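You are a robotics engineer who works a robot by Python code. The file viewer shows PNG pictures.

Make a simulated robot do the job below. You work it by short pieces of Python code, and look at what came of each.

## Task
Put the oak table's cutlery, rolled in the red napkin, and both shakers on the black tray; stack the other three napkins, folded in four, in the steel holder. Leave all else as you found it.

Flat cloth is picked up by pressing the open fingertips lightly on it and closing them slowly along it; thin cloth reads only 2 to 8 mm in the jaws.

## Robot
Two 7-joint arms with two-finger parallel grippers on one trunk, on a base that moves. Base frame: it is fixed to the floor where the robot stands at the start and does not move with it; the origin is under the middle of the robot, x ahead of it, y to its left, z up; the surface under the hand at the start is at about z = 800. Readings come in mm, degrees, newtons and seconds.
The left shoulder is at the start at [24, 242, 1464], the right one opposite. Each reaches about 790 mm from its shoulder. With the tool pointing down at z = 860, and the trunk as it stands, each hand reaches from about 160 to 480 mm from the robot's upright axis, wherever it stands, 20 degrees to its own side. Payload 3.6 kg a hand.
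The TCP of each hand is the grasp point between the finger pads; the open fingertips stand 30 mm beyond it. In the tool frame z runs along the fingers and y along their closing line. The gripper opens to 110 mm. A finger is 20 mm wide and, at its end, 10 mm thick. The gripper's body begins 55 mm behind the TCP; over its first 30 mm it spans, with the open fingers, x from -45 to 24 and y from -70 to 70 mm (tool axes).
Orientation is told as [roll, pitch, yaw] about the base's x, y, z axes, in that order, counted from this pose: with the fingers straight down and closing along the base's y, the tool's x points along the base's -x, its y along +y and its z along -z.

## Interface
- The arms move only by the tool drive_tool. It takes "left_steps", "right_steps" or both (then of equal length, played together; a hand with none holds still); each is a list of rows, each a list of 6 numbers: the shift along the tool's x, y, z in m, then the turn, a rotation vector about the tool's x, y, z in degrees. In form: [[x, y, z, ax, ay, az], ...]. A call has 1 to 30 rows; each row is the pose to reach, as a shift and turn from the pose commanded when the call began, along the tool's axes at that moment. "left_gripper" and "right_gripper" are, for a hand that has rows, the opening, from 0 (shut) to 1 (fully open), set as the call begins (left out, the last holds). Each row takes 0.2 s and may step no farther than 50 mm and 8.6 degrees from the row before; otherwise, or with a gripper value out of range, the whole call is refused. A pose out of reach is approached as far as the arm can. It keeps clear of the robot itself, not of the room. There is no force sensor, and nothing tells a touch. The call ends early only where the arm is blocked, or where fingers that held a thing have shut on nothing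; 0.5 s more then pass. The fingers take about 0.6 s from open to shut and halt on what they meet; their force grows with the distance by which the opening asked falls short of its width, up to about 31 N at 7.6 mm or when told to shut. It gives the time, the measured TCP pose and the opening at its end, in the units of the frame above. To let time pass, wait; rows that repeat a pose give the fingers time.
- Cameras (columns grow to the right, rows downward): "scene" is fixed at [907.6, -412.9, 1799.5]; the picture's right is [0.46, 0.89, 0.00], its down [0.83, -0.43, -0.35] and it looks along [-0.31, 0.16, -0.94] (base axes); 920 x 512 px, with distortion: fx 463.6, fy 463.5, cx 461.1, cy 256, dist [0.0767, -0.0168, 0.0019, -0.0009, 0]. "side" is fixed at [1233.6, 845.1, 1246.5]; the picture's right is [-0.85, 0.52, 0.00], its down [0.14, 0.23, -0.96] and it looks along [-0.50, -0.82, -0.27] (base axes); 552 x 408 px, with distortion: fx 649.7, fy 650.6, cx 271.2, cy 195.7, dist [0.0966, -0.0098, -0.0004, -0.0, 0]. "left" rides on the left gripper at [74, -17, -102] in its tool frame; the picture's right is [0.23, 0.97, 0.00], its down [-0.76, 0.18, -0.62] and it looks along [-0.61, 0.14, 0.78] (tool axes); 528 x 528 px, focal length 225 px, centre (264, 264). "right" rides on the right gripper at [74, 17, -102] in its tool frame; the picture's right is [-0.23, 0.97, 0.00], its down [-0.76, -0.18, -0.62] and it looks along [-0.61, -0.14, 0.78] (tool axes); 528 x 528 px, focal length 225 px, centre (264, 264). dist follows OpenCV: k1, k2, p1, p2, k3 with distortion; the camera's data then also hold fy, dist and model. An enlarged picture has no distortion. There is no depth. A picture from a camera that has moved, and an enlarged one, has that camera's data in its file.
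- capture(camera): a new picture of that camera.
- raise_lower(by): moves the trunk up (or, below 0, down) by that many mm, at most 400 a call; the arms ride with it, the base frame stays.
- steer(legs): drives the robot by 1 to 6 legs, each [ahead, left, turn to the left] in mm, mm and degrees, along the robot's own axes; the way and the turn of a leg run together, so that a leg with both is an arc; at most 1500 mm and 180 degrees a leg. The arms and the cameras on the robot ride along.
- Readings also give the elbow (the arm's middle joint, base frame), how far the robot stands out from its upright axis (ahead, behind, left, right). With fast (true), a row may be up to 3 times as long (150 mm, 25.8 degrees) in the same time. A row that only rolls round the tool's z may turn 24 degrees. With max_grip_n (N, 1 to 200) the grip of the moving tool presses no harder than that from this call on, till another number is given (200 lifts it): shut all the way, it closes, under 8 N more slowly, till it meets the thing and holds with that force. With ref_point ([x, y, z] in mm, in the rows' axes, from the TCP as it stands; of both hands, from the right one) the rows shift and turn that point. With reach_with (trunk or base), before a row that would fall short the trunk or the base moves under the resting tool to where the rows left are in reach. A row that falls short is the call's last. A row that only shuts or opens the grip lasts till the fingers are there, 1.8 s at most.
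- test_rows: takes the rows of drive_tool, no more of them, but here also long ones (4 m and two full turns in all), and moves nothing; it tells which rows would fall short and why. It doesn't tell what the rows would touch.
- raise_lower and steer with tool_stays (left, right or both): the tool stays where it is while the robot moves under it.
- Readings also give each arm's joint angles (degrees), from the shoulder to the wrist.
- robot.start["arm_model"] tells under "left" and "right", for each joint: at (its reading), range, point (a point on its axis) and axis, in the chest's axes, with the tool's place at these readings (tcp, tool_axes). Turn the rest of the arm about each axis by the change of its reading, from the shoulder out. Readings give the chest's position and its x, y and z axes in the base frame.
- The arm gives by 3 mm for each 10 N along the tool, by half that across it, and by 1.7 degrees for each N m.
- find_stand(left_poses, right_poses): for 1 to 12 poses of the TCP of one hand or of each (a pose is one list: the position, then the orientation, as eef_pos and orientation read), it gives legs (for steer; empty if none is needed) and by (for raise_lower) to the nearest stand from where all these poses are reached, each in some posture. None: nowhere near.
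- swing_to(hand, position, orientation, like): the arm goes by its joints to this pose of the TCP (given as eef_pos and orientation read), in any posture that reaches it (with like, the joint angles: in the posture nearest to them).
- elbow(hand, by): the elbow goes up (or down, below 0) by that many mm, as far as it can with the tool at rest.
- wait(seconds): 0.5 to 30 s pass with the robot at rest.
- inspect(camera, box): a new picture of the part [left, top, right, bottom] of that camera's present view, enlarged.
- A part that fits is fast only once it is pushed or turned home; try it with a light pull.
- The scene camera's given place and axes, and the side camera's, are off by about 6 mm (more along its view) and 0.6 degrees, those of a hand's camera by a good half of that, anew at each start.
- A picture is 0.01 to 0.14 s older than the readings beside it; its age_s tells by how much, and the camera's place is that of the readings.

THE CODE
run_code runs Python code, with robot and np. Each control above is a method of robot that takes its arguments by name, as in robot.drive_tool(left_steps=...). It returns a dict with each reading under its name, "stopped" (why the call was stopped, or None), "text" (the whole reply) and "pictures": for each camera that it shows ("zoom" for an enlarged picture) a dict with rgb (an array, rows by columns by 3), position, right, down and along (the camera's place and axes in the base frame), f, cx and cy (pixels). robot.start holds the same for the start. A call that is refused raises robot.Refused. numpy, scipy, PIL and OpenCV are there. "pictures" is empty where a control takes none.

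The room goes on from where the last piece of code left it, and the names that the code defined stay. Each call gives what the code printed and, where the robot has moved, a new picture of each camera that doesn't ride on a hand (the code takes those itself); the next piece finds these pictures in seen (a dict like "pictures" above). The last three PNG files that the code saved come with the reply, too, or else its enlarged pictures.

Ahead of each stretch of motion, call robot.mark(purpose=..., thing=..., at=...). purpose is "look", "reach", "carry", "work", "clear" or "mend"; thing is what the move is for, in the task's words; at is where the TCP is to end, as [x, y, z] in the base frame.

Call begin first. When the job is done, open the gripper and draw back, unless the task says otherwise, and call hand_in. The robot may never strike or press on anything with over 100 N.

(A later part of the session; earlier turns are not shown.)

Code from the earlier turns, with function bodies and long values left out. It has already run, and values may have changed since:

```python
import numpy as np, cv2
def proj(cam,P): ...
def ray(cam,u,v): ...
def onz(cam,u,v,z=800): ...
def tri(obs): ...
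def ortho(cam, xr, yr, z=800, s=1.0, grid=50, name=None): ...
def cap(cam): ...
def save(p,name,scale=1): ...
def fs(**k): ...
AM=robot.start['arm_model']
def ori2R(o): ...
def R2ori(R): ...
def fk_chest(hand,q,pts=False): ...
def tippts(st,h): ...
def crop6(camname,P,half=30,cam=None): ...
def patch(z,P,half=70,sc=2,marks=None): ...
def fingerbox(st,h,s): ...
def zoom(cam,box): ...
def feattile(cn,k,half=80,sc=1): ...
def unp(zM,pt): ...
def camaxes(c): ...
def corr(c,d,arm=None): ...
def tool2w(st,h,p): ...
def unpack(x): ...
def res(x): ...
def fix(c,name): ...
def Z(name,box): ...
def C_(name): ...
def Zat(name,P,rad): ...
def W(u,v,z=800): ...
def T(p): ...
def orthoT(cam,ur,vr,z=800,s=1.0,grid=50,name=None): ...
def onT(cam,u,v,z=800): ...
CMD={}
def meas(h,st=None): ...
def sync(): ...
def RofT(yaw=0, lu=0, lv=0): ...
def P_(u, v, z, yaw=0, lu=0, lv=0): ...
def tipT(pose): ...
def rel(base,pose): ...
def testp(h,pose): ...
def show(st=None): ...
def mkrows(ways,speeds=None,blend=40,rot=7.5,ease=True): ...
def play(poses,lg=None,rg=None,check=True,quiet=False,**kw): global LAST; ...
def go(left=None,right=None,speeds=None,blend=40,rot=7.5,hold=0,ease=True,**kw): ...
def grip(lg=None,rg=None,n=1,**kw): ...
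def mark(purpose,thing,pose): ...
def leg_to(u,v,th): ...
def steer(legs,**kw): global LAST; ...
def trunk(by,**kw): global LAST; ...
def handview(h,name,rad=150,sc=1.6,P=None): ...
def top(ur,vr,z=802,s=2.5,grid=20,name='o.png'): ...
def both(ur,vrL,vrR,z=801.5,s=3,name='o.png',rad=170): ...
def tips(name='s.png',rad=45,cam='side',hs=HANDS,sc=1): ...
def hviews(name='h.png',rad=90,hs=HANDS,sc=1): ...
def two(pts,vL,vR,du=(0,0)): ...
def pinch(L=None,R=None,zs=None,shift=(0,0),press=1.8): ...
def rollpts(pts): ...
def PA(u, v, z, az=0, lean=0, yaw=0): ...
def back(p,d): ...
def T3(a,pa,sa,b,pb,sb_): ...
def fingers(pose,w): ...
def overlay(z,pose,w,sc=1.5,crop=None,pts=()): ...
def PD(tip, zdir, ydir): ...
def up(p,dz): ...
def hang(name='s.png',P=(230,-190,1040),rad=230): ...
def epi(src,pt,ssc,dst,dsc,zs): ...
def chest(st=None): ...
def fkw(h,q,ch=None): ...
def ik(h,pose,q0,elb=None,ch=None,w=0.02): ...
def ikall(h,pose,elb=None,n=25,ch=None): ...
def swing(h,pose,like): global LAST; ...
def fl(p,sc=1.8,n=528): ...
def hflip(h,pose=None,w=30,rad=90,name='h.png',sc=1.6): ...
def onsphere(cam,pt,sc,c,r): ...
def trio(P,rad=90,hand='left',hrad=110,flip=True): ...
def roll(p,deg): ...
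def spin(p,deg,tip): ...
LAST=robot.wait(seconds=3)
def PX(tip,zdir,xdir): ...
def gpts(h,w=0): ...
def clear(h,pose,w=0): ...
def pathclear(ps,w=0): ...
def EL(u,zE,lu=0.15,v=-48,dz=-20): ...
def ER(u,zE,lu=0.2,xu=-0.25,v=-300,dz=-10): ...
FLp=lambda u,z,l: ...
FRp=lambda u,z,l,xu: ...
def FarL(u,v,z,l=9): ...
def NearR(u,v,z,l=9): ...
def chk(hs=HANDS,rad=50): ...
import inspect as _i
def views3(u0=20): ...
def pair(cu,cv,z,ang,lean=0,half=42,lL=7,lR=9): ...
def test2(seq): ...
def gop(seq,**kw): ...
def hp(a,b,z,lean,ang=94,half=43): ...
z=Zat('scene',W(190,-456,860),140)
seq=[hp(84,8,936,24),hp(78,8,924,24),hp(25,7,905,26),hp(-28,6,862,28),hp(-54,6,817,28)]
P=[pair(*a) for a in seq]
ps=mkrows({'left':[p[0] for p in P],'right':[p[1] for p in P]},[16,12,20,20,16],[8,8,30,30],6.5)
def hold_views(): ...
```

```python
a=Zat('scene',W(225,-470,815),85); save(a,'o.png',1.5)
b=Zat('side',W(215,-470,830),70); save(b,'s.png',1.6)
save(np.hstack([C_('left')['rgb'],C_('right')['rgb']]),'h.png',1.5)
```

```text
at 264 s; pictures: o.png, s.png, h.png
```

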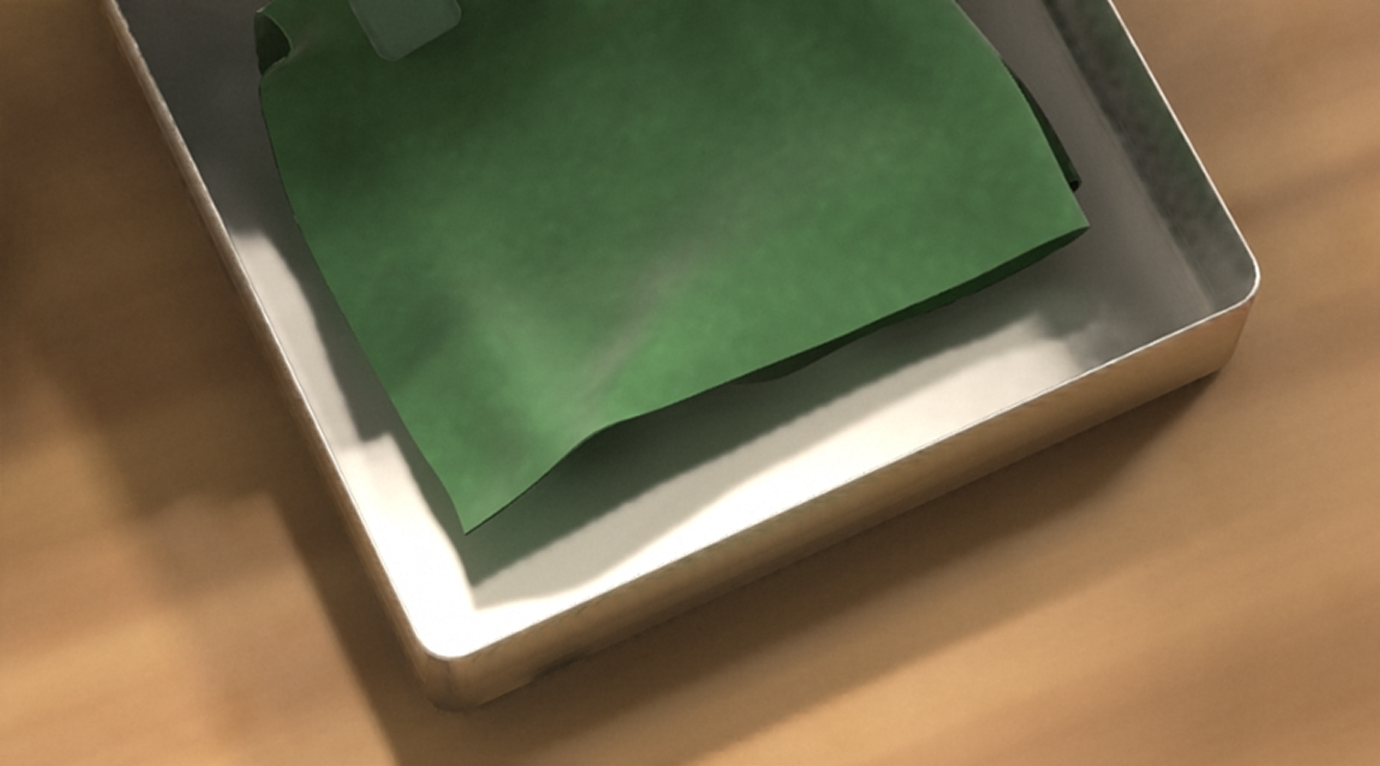

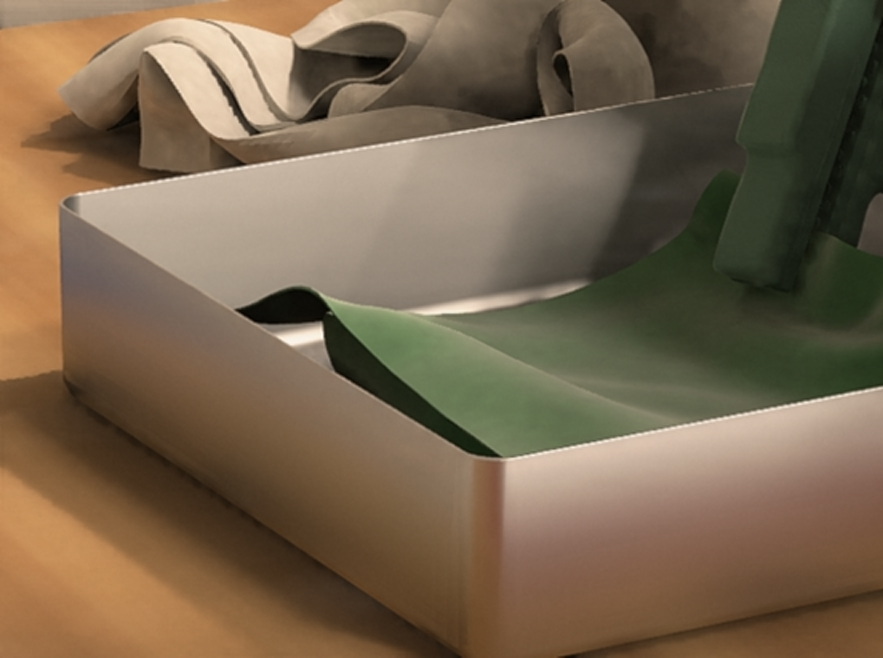

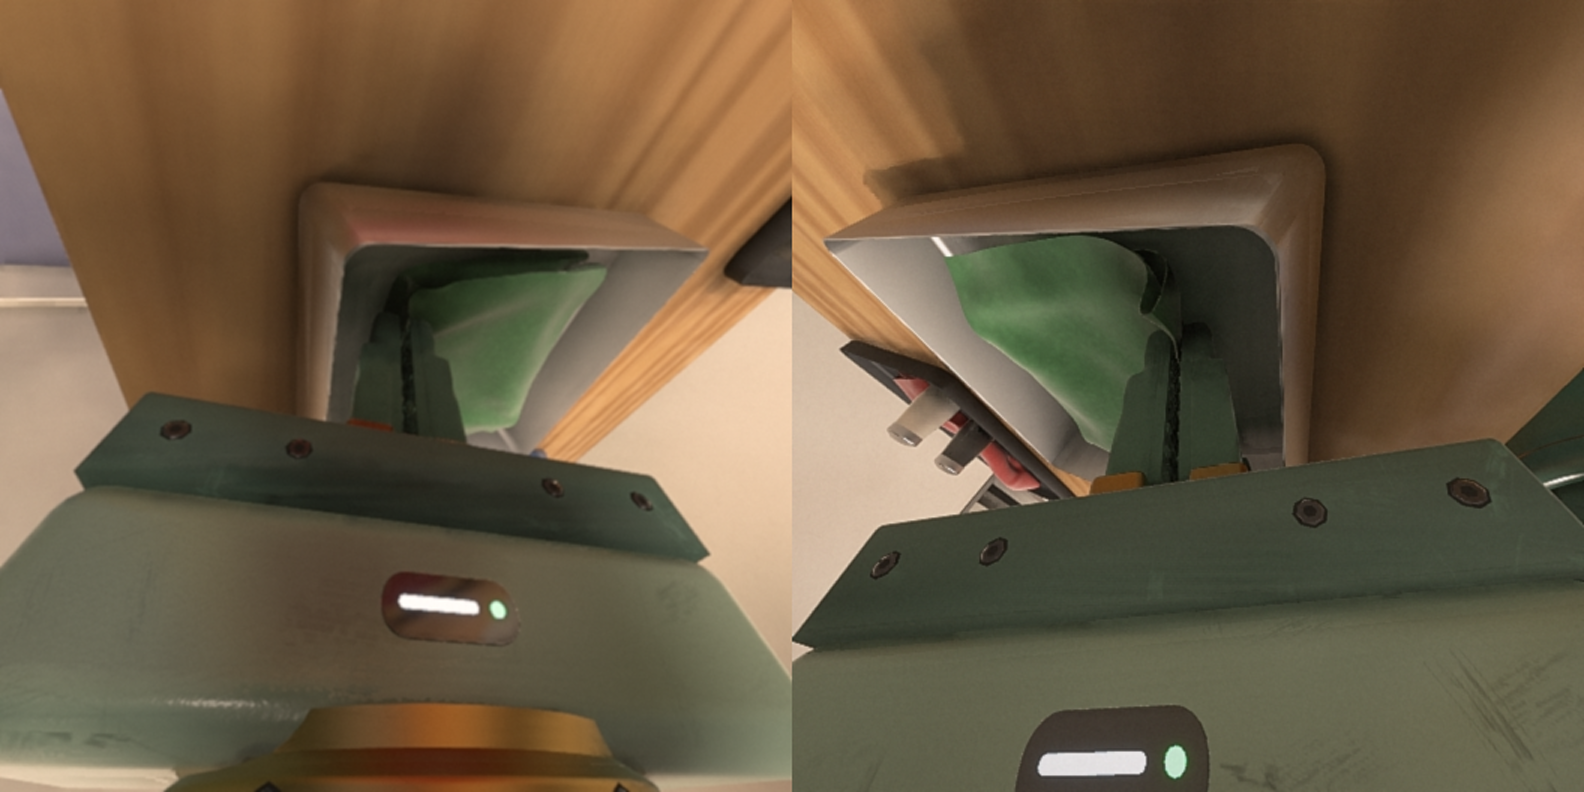

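```python
print(T3(a,(600,430),1.5,b,(308,288),1.6))
print(T3(a,(738,381),1.5,b,(327,315),1.6))
print(T3(a,(775,380),1.5,b,(328,362),1.6))
for px in[(467,533),(1088,227),(1080,185),(262,80)]: print(px,onT(a,px[0]/1.5,px[1]/1.5,810).round())
b2=Zat('side',W(232,-470,825),32); im=np.clip((b2['rgb']/255.)**0.55*255,0,255).astype(np.uint8); save(im,'s.png',1.6)
a2=Zat('scene',W(232,-470,820),40); im=np.clip((a2['rgb']/255.)**0.55*255,0,255).astype(np.uint8); save(im,'o.png',1.3)
```

```text
(array([ 234.7, -495.3,  835.1]), 0.5)
(array([ 239.9, -465.4,  839.9]), 3.7)
(array([ 241.8, -457.2,  832.8]), 5.2)
(467, 533) [ 238. -528.  810.]
(1088, 227) [ 222. -373.  810.]
(1080, 185) [ 212. -370.  810.]
(262, 80) [ 121. -533.  810.]
at 264 s; pictures: s.png, o.png
```

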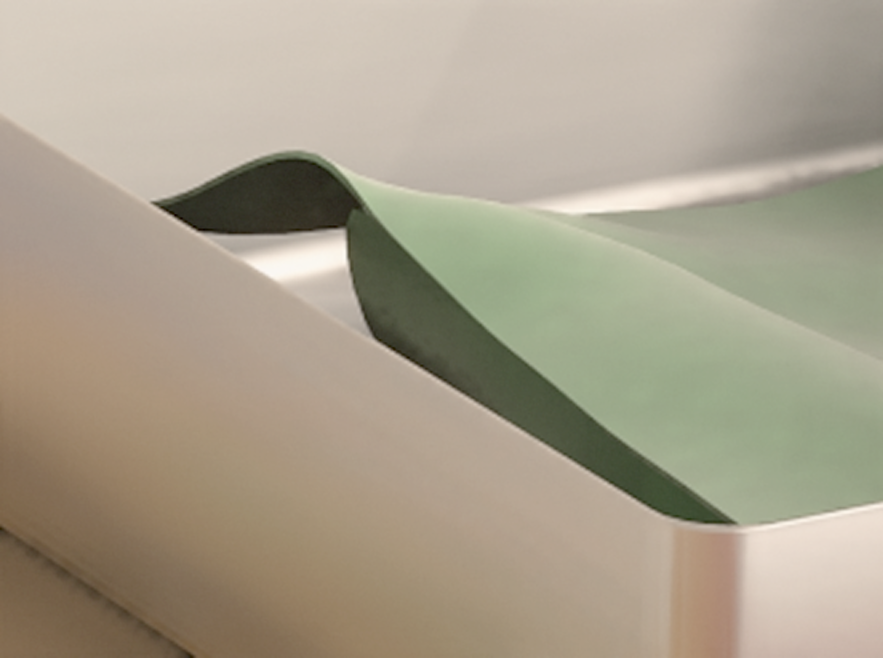

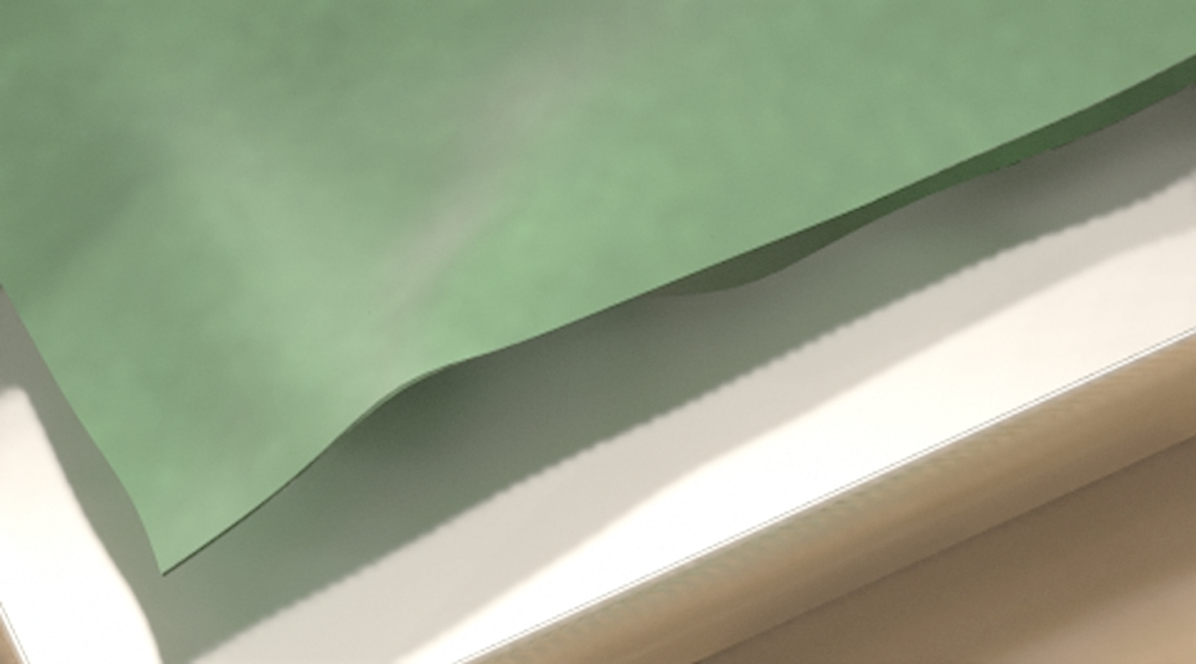

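```python
seq=[hp(-15,7,885,28),hp(60,8,985,28),hp(126,8,992,28)]
print(test2(seq+[hp(126,8,955,28),hp(50,8,925,28),hp(-20,7,882,28),hp(-54,6,817,28)]))
P=[pair(*a) for a in seq]
ps=mkrows({'left':[p[0] for p in P],'right':[p[1] for p in P]},[24,30,24],[30,35],6.5); pathclear(ps,0); print(len(ps['left']))
mark('mend','green napkin',P[-1][1])
if play(ps):
    robot.wait(seconds=0.5)
    z=Zat('side',W(280,-450,910),120); save(z,'s.png',1.6)
    hviews('h.png',rad=150,sc=1.4)
    z=Zat('scene',W(270,-450,900),130); save(z,'o.png',1.3)
```

```text
every row is in reach
left {'table': 67, 'holder': 20, 'shakers': 195, 'wall': 410, 'tip': np.float64(20.7)}
right {'table': 66, 'holder': 22, 'shakers': 228, 'wall': 218, 'tip': np.float64(20.9)}
12
t 266.7 stopped None
left tip [ 290.  -392.   991.1] cmd [ 290.2 -391.6  991.5] ori [28.0, -6.2, -95.3] open 2.7 elb [  81. -103. 1206.] q [72.1, -15.4, -85.5, 59.2, 67.7, -90.2, 16.6]
right tip [ 299.7 -488.2  992.4] cmd [ 299.2 -487.3  992. ] ori [-28.4, -7.9, 92.4] open 2.4 elb [ -44. -666. 1109.] q [33.5, 40.2, -29.4, 104.5, 74.0, -95.8, -33.8]
base [-233. -235.] 0.4 chest [-212. -235. 1311.] bow 3.4 [-425.0, 338.0]
at 268 s; pictures: scene, side, s.png, h.png, o.png
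```

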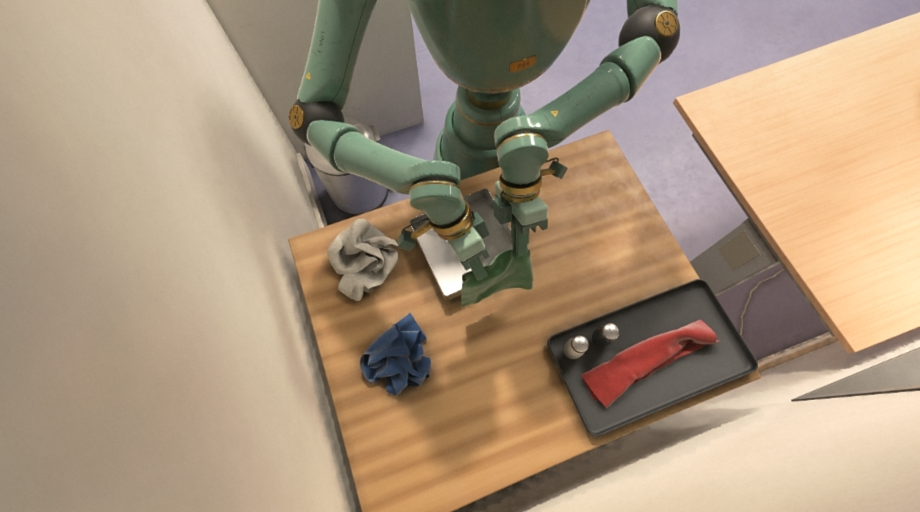

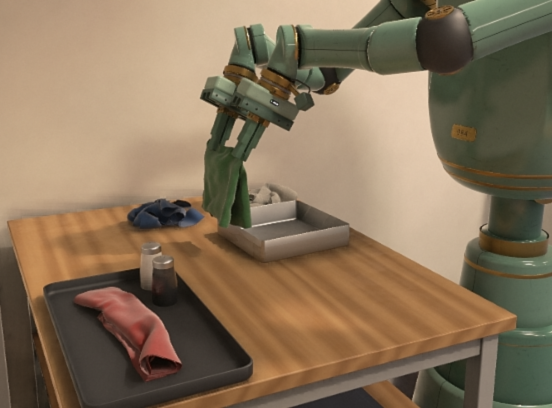

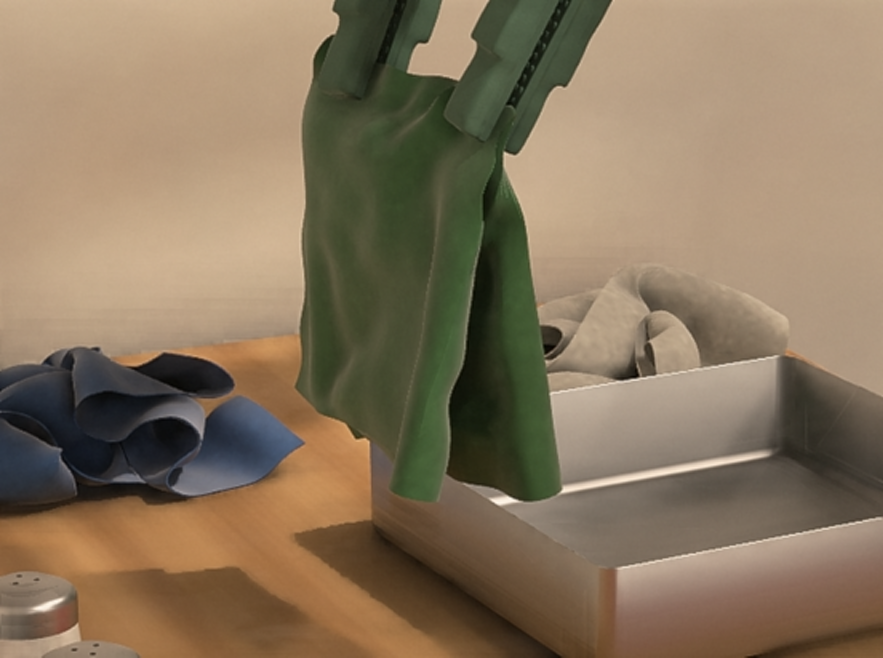

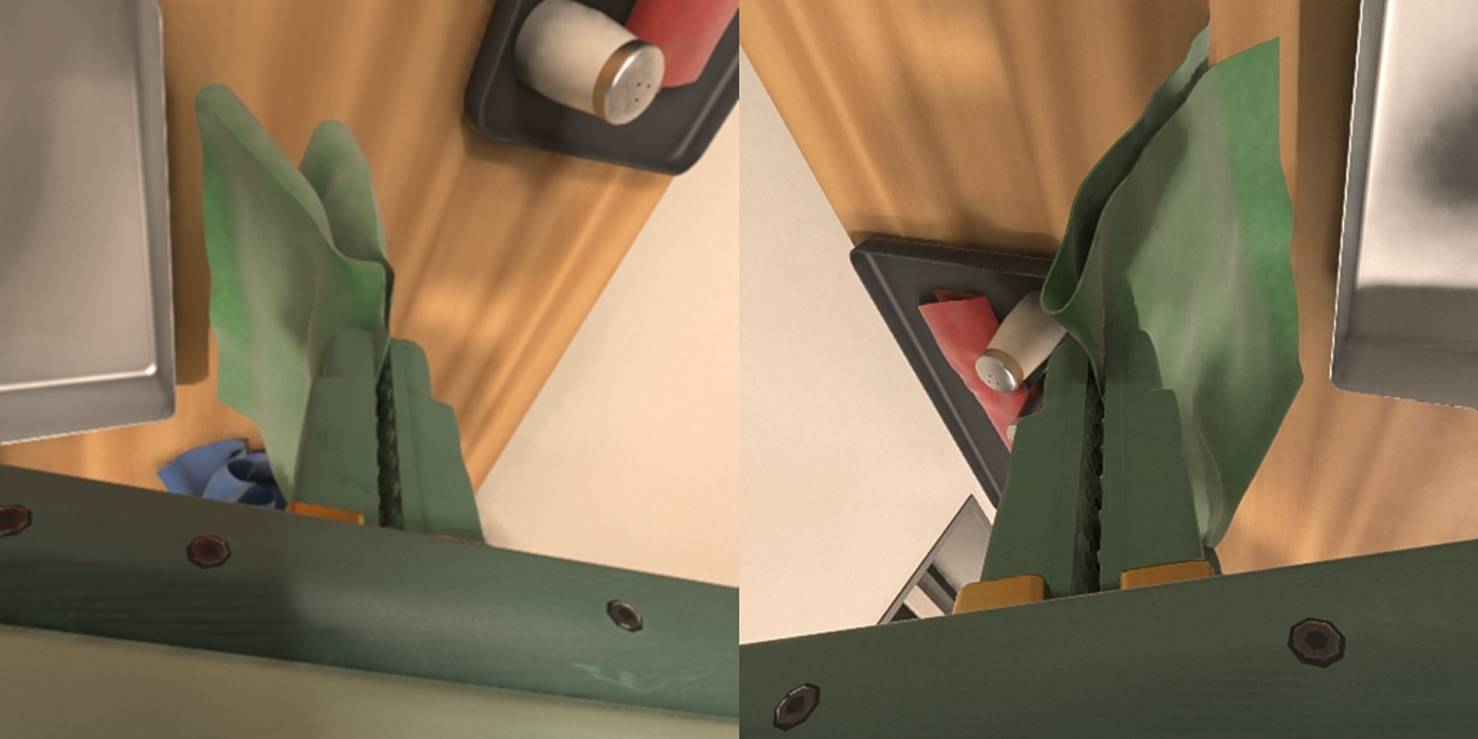

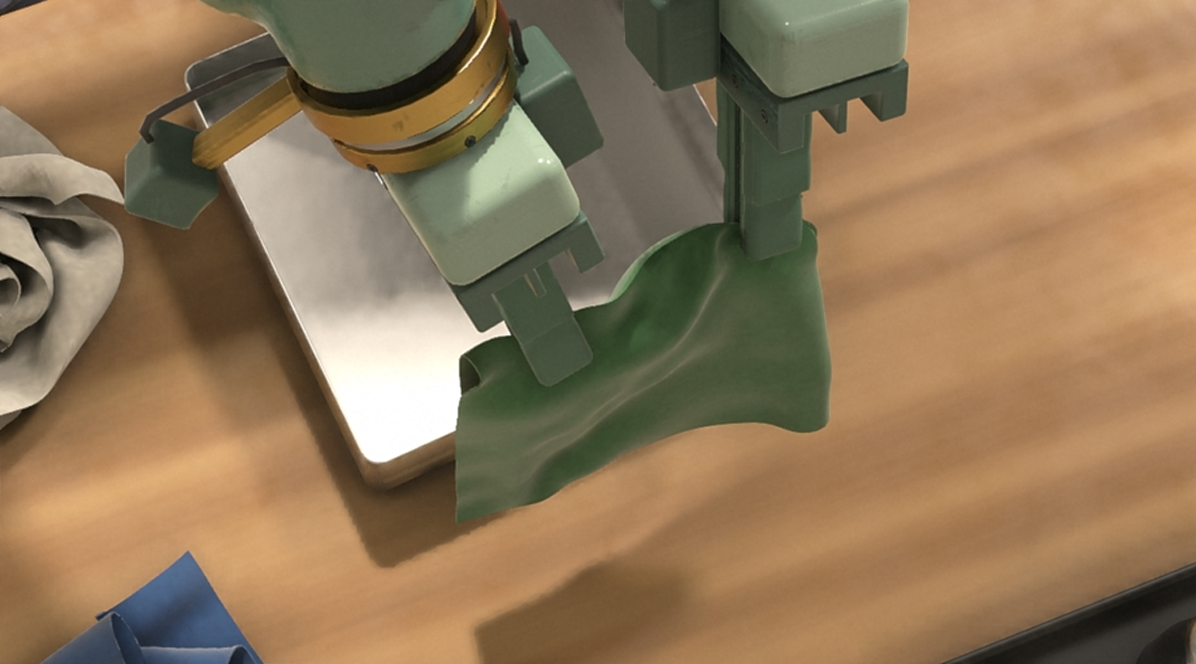

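```python
seq=[hp(128,9,952,28,half=44),hp(55,9,922,28,half=45),hp(-22,9,872,28,half=45),hp(-54,9,817,28,half=45)]
P=[pair(*a) for a in seq]
ps=mkrows({'left':[p[0] for p in P],'right':[p[1] for p in P]},[18,22,20,16],[14,30,30],6.5); pathclear(ps,0); print(len(ps['left']))
mark('carry','green napkin',P[-1][1])
play(ps); hold_views()
```

```text
left {'table': 58, 'holder': 11, 'shakers': 177, 'wall': 415, 'tip': np.float64(12.1)}
right {'table': 58, 'holder': 14, 'shakers': 214, 'wall': 219, 'tip': np.float64(12.3)}
16
t 271.9 stopped None
left tip [ 109.9 -400.9  815.7] cmd [ 110.4 -400.8  816.5] ori [27.9, -6.2, -95.5] open 2.7 elb [  12. -106. 1103.] q [49.5, -16.3, -106.2, 68.2, 46.9, -88.3, 41.7]
right tip [ 119.7 -501.   816.9] cmd [ 119.7 -500.6  817. ] ori [-28.5, -7.9, 92.7] open 2.4 elb [-214. -695. 1087.] q [-9.4, 46.7, -26.2, 114.5, 40.6, -59.3, -40.6]
base [-233. -235.] 0.4 chest [-212. -235. 1311.] bow 3.4 [-425.0, 338.0]
at 272 s; pictures: scene, side, s.png, h.png, o.png
```

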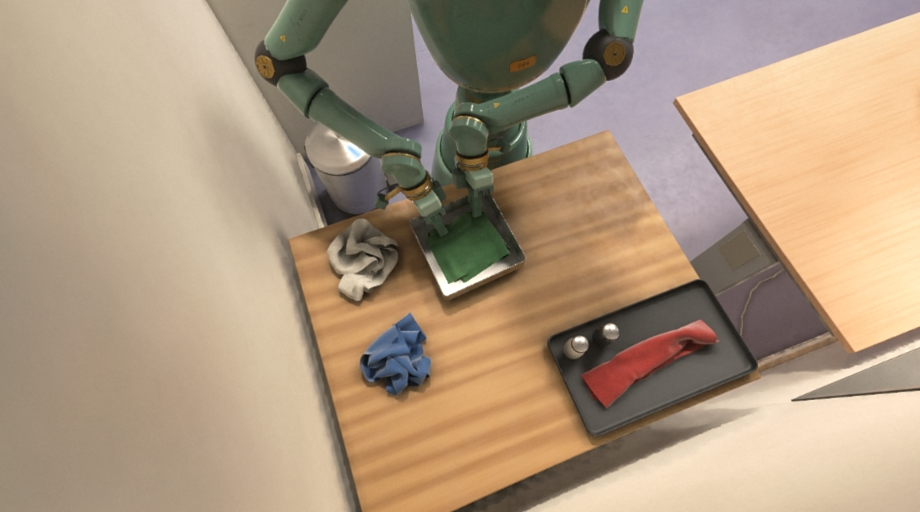

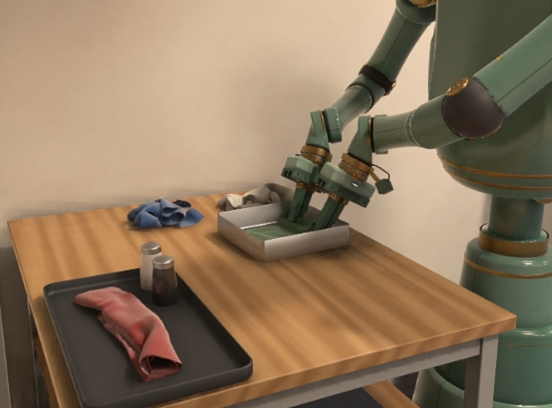

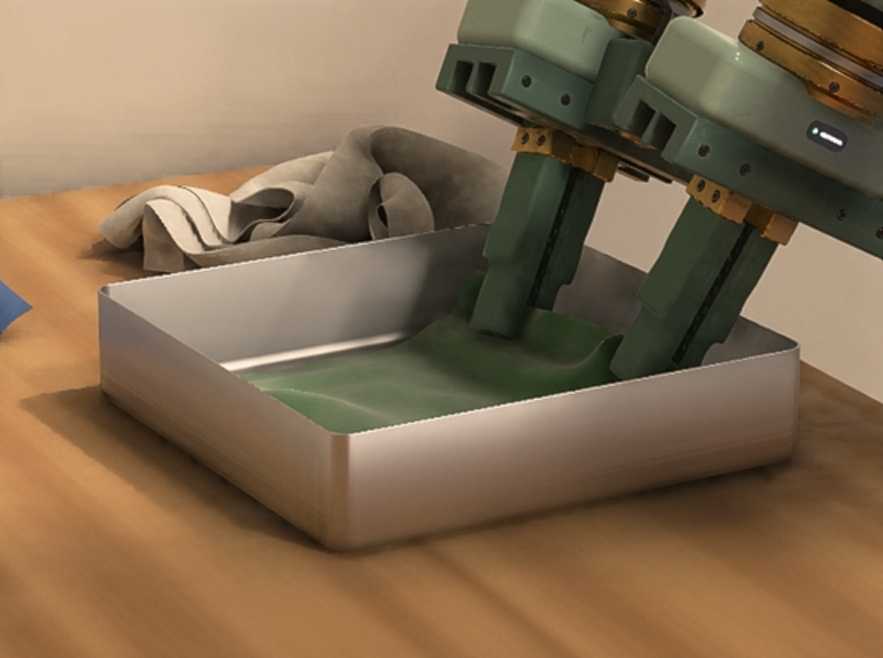

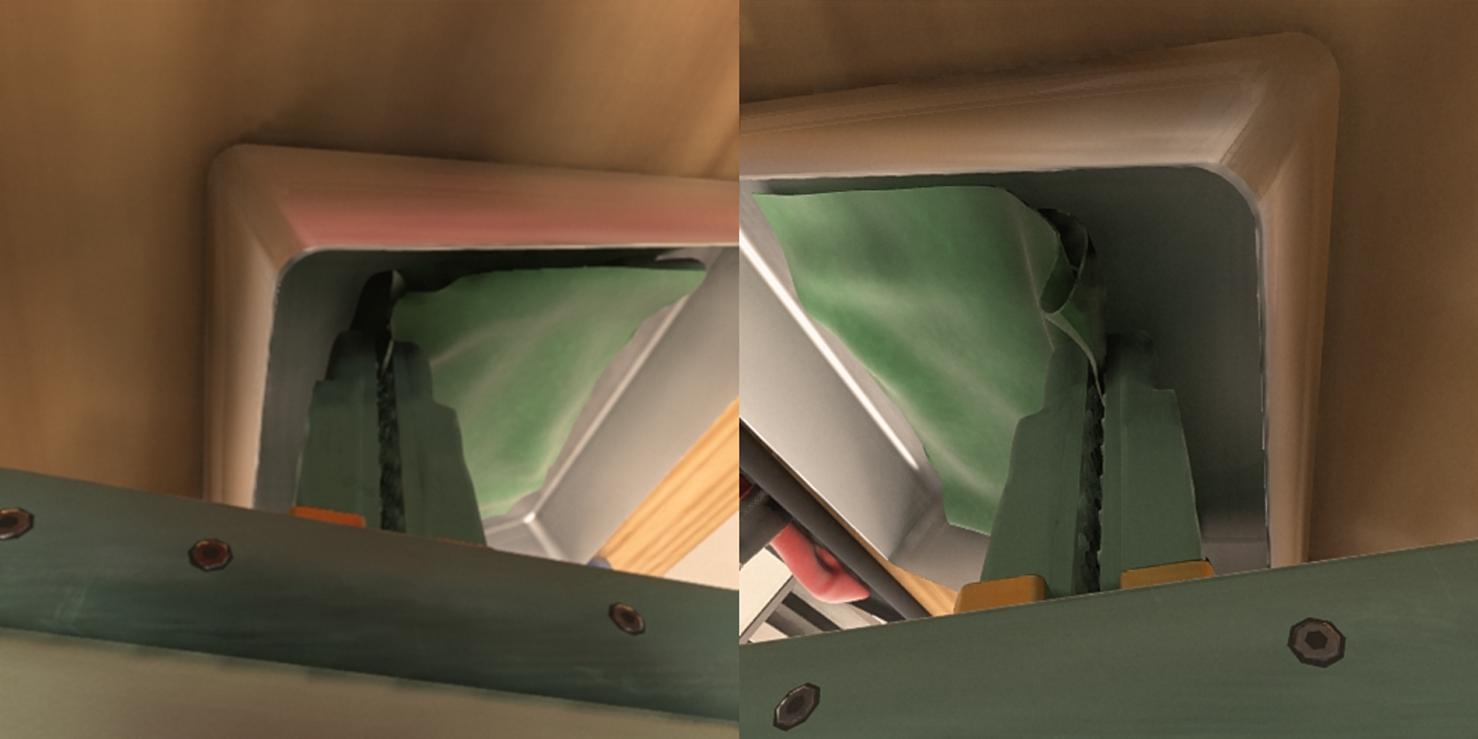

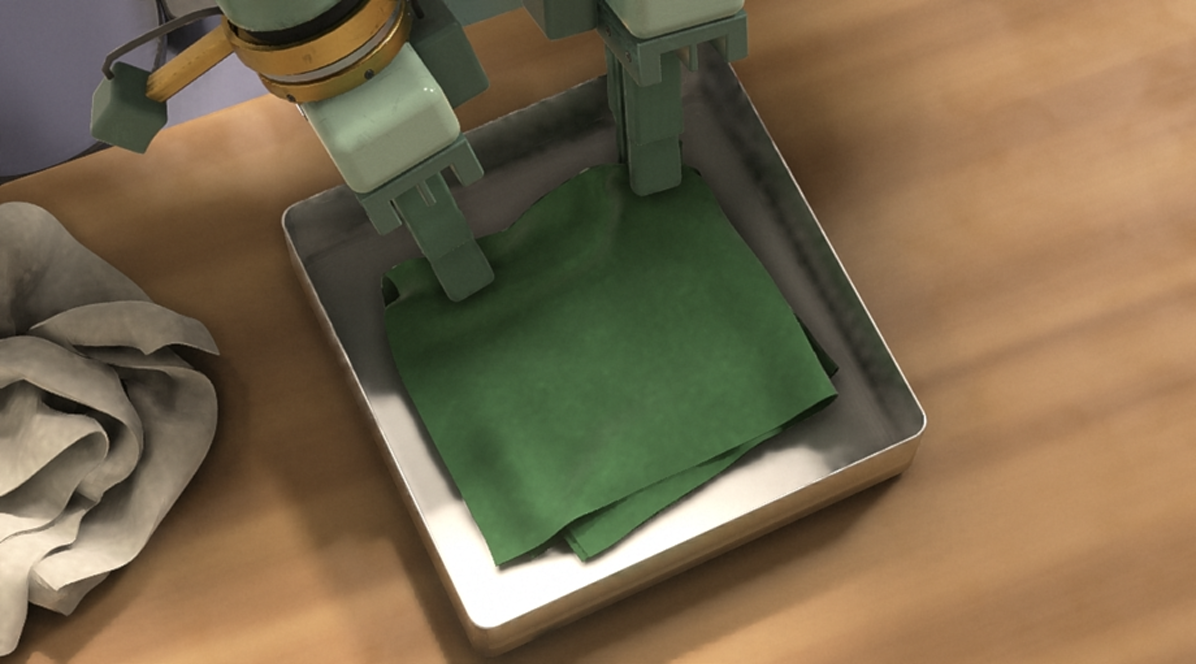

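```python
aw=Zat('scene',W(110,-675,830),100); save(aw,'o.png',1.6)
bw=Zat('side',W(110,-660,835),85); save(bw,'s.png',1.8)
ab=Zat('scene',W(340,-685,825),100); bb=Zat('side',W(335,-680,830),95)
save(np.hstack([cv2.resize(ab['rgb'][:,204:716],None,fx=1.5,fy=1.5,interpolation=cv2.INTER_CUBIC),cv2.resize(bb['rgb'],(1039,768),interpolation=cv2.INTER_CUBIC)]),'h.png')
print(aw['rgb'].shape,bw['rgb'].shape)
```

```text
Traceback (most recent call last):
  File "code106", line 4, in <module>
    save(np.hstack([cv2.resize(ab['rgb'][:,204:716],None,fx=1.5,fy=1.5,interpolation=cv2.INTER_CUBIC),cv2.resize(bb['rgb'],(1039,768),interpolation=cv2.INTER_CUBIC)]),'h.png')
         ~~~~~~~~~^^^^^^^^^^^^^^^^^^^^^^^^^^^^^^^^^^^^^^^^^^^^^^^^^^^^^^^^^^^^^^^^^^^^^^^^^^^^^^^^^^^^^^^^^^^^^^^^^^^^^^^^^^^^^^^^^^^^^^^^^^^^^^^^^^^^^^^^^^^^^^^^^^^^
ValueError: all the input array dimensions except for the concatenation axis must match exactly, but along dimension 0, the array at index 0 has size 766 and the array at index 1 has size 768
at 272 s; pictures: o.png, s.png
```

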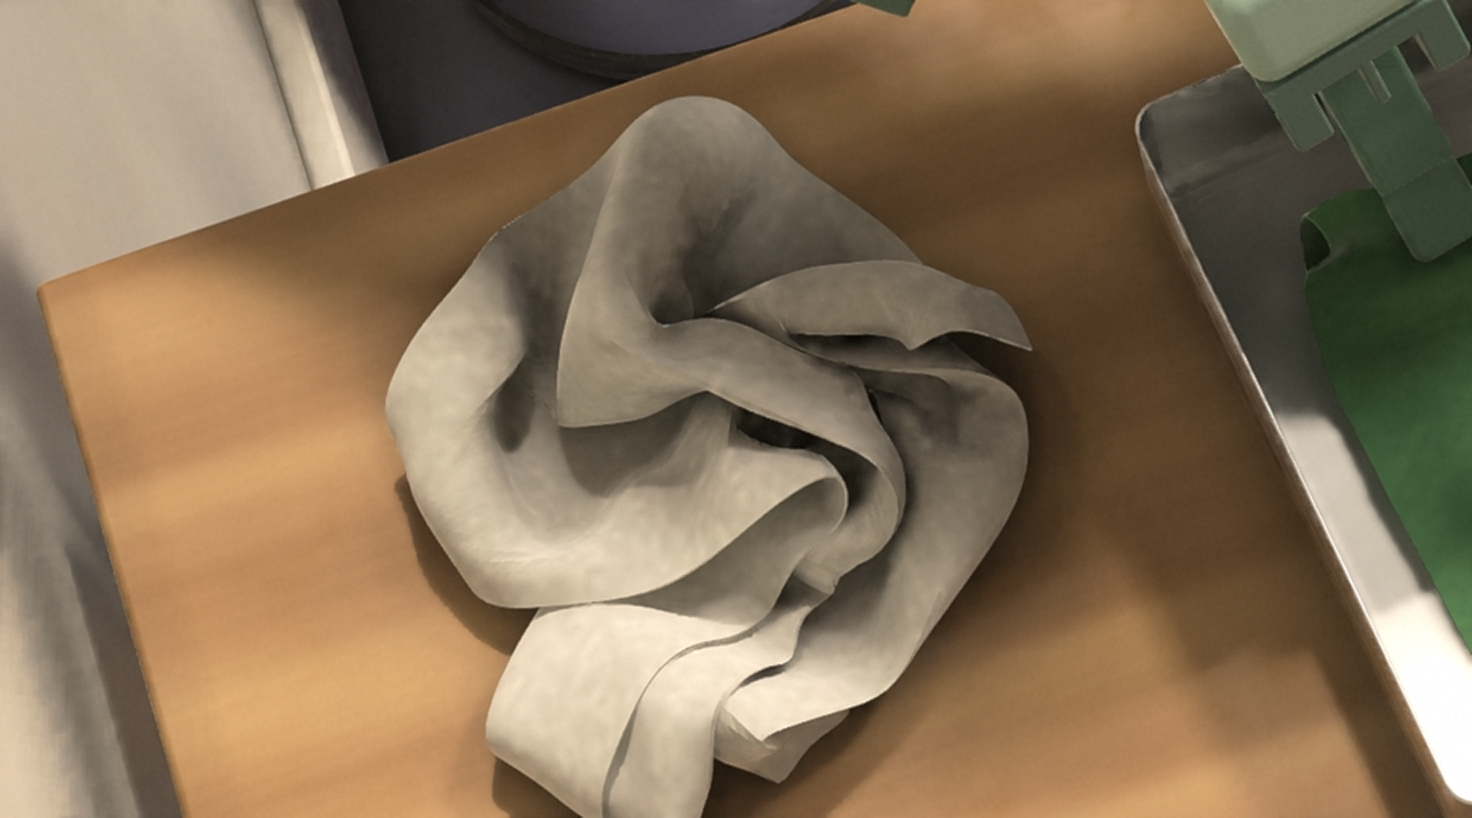

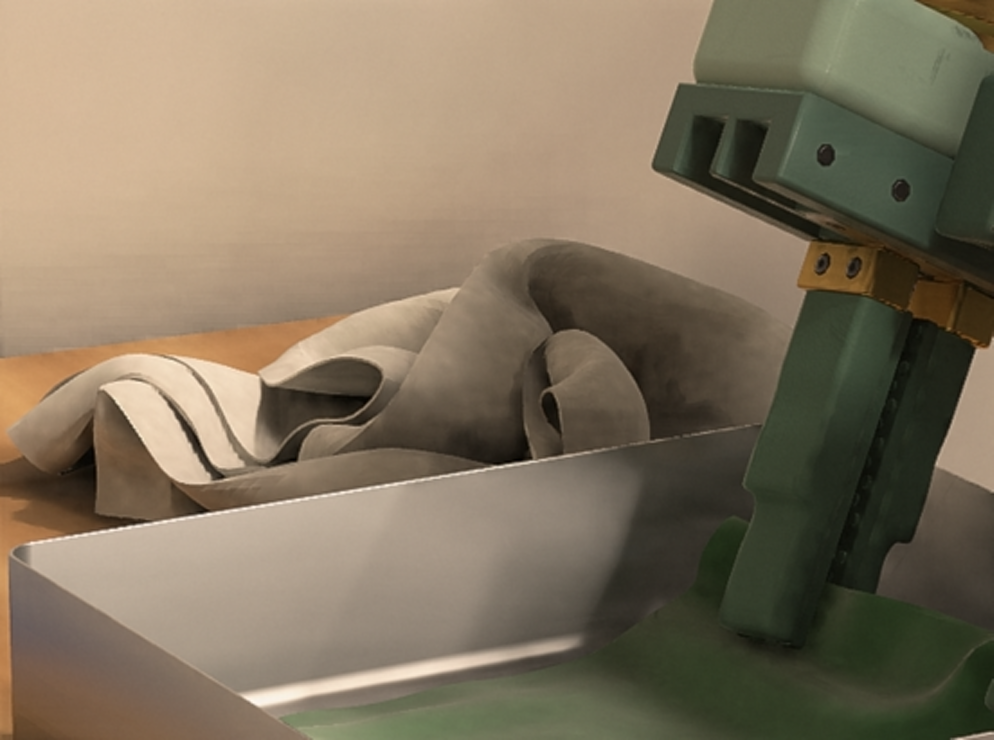

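```python
save(ab,'o.png',1.6); save(bb,'s.png',1.8)
save(C_('right'),'h.png',1.5)
```

```text
at 272 s; pictures: o.png, s.png, h.png
```

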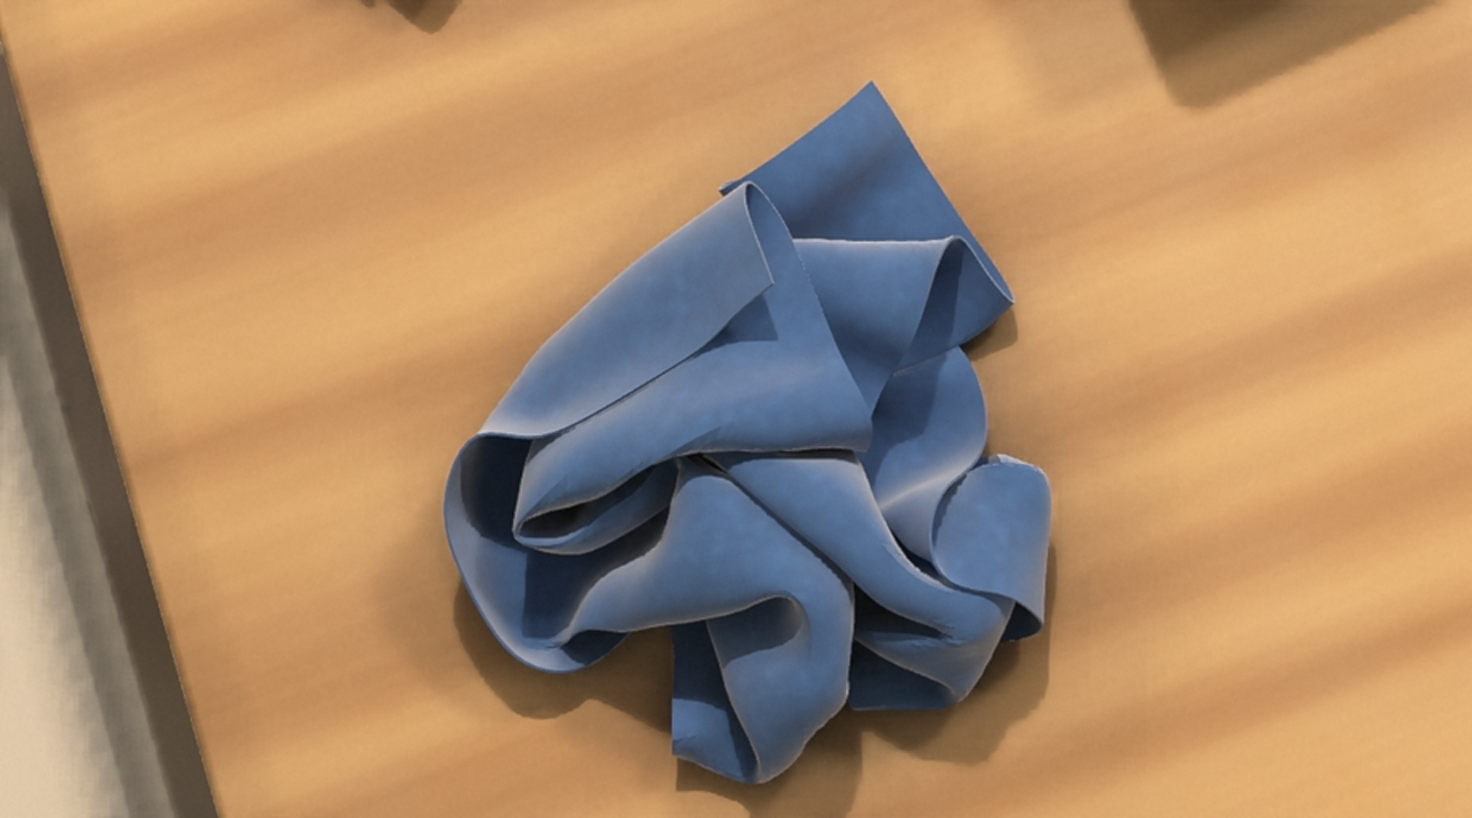

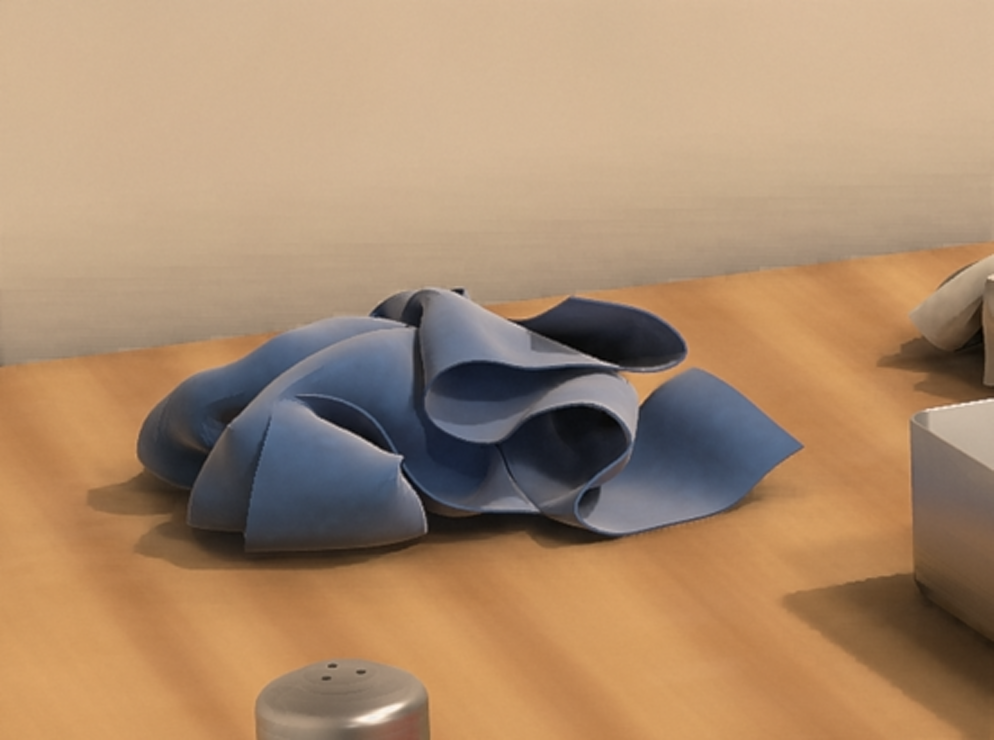

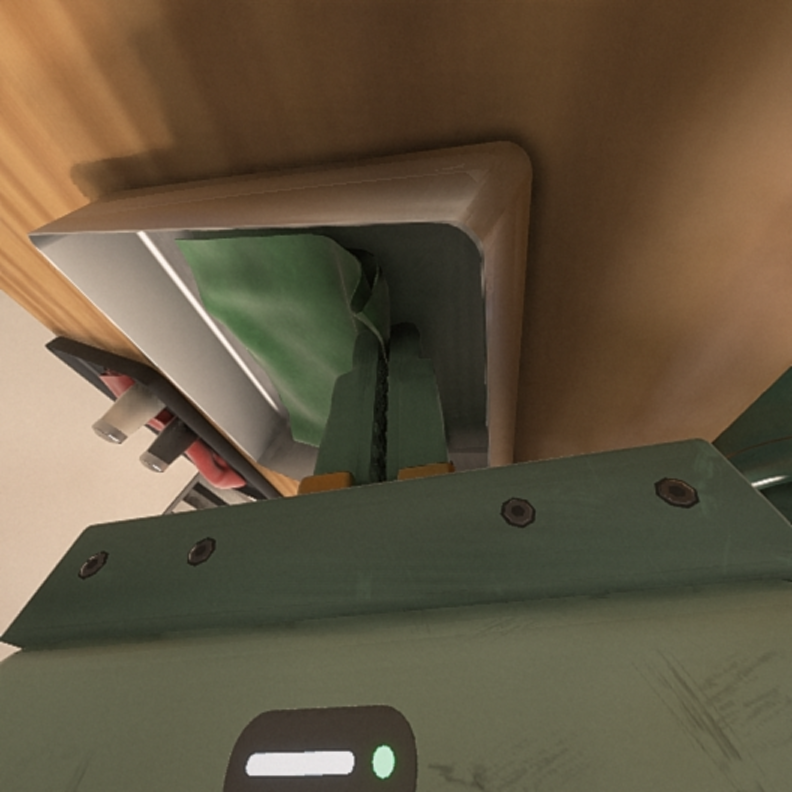

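```python
import linecache
ks=sorted([k for k in linecache.cache if k.startswith('code')],key=lambda s:int(s[4:]))
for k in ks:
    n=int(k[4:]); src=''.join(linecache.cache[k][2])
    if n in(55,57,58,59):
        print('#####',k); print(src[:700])
print(AM['right']['range'],AM['left']['range'])
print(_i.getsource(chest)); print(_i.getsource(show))
q=np.array(LAST['right_joint angles']); t,R,P=fkw('right',q); print(np.array([T(p) for p in P]).round(),T(t).round())
print('top',T3(aw,(645,320),1.6,bw,(540,238),1.8))
for p in[(562,427),(590,300),(620,280),(650,200),(690,110),(705,392)]: print(p,epi(aw,p,1.6,bw,1.8,[830,845,860]))
```

```text
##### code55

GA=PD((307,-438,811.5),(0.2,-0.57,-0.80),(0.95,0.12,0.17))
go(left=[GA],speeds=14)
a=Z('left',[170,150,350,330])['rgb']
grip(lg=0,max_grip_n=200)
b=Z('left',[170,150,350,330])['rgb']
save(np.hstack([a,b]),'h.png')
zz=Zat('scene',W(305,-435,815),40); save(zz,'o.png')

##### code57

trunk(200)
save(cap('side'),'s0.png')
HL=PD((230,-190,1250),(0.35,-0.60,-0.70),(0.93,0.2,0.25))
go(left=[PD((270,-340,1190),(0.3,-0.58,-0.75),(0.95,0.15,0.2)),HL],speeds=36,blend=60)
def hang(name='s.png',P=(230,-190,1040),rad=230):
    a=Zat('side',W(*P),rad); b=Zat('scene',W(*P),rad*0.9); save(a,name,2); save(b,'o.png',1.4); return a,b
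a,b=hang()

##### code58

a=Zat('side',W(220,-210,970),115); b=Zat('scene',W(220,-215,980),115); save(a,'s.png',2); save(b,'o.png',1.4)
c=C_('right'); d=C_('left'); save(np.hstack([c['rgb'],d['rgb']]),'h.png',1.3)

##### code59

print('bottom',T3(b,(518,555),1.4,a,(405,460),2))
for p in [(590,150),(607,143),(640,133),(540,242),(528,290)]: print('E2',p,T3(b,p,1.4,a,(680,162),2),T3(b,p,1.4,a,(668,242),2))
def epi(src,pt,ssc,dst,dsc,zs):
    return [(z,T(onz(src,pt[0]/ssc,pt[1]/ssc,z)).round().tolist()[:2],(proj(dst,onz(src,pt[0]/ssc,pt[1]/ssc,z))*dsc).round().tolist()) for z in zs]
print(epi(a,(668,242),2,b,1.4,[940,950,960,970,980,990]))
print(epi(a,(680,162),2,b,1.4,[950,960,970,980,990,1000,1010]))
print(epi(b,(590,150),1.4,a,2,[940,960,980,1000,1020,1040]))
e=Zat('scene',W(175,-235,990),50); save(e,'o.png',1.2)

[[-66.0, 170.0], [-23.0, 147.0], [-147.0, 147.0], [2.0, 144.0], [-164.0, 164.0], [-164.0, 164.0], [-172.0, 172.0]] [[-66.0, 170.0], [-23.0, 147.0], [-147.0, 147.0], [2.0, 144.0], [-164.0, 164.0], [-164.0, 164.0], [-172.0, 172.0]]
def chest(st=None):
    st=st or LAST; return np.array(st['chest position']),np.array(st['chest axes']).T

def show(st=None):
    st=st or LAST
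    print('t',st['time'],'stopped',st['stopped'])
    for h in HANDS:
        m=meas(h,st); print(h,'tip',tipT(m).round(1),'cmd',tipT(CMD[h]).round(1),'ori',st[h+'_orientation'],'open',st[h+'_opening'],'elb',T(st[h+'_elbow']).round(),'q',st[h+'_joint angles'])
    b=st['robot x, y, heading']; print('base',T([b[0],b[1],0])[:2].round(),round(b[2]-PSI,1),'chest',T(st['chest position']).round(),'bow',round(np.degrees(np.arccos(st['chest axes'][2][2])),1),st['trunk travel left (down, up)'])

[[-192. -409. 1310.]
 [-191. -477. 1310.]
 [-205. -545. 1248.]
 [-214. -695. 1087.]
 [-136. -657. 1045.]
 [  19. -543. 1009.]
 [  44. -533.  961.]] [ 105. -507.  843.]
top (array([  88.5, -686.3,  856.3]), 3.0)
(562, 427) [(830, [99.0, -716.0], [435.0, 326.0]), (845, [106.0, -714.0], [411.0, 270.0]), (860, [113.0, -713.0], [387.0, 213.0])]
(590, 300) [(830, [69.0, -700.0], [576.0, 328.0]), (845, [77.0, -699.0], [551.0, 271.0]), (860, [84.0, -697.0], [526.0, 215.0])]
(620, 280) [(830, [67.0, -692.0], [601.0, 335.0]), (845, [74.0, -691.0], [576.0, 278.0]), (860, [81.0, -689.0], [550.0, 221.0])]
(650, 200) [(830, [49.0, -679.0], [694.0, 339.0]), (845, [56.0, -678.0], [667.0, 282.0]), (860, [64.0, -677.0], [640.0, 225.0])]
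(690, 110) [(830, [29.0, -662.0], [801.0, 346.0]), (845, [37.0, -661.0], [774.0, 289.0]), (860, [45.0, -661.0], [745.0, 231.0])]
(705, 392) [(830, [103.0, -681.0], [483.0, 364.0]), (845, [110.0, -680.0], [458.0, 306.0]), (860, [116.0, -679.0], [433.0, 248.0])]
at 272 s; pictures: none, as the robot has not moved
```

```python
WG=P_(76,-682,836,yaw=135,lu=8,lv=-8)
LPw=PD((140,-110,985),(0.45,-0.87,-0.2),(0.87,0.45,0))
a1,b1=pair(*hp(-63,9,832,27,half=45)); a2,b2=pair(*hp(-72,9,880,22,half=47))
wl=[a1,a2,PX((125,-300,950),(0.35,-0.45,-0.8),(0,1,-0.3)),LPw]
wr=[b1,b2,P_(85,-600,915,yaw=115,lu=14),back(WG,62)]
ps=mkrows(dict(left=wl,right=wr),[12,20,36,36],[8,25,50],7); pathclear(ps,15); print(len(ps['left']))
print(testp('right',WG)[:100])
mark('clear','green napkin',b2)
grip(lg=15,rg=15,quiet=True)
n0=6
print(tipT(ps['right'][n0-1]))
if play({h:ps[h][:n0] for h in ps},quiet=True):
    mark('reach','white napkin',WG)
    play({h:ps[h][n0:] for h in ps},lg=36,rg=44)
z=Zat('side',W(168,-456,840),125); save(z,'s.png',1.6)
z=Zat('scene',W(168,-456,830),135); save(z,'o.png',1.3)
hz=handview('right','h0.png',rad=130,sc=1); save(overlay(hz,WG,44,1.6),'h.png')
```

```text
left {'table': 63, 'holder': 4, 'shakers': 314, 'wall': 415, 'tip': np.float64(13.2)}
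right {'table': 63, 'holder': 6, 'shakers': 353, 'wall': 105, 'tip': np.float64(13.4)}
16
every row is in reach
[  93.49 -550.28  896.75]
t 278.1 stopped None
left tip [ 139.9 -109.5  984. ] cmd [ 140. -110.  985.] ori [-1.3, -78.2, -67.3] open 35.6 elb [-114.  279. 1176.] q [31.7, 64.9, -76.1, 114.4, 19.4, 18.3, 16.4]
right tip [  68.  -673.5  896.3] cmd [  67.4 -673.4  896.8] ori [-0.2, 11.6, 129.1] open 44.6 elb [-176. -783. 1250.] q [-8.9, 81.7, -24.5, 121.5, 69.5, -74.9, -69.0]
base [-233. -235.] 0.4 chest [-212. -235. 1312.] bow 3.3 [-425.0, 338.0]
at 278 s; pictures: scene, side, o.png, h0.png, h.png
```

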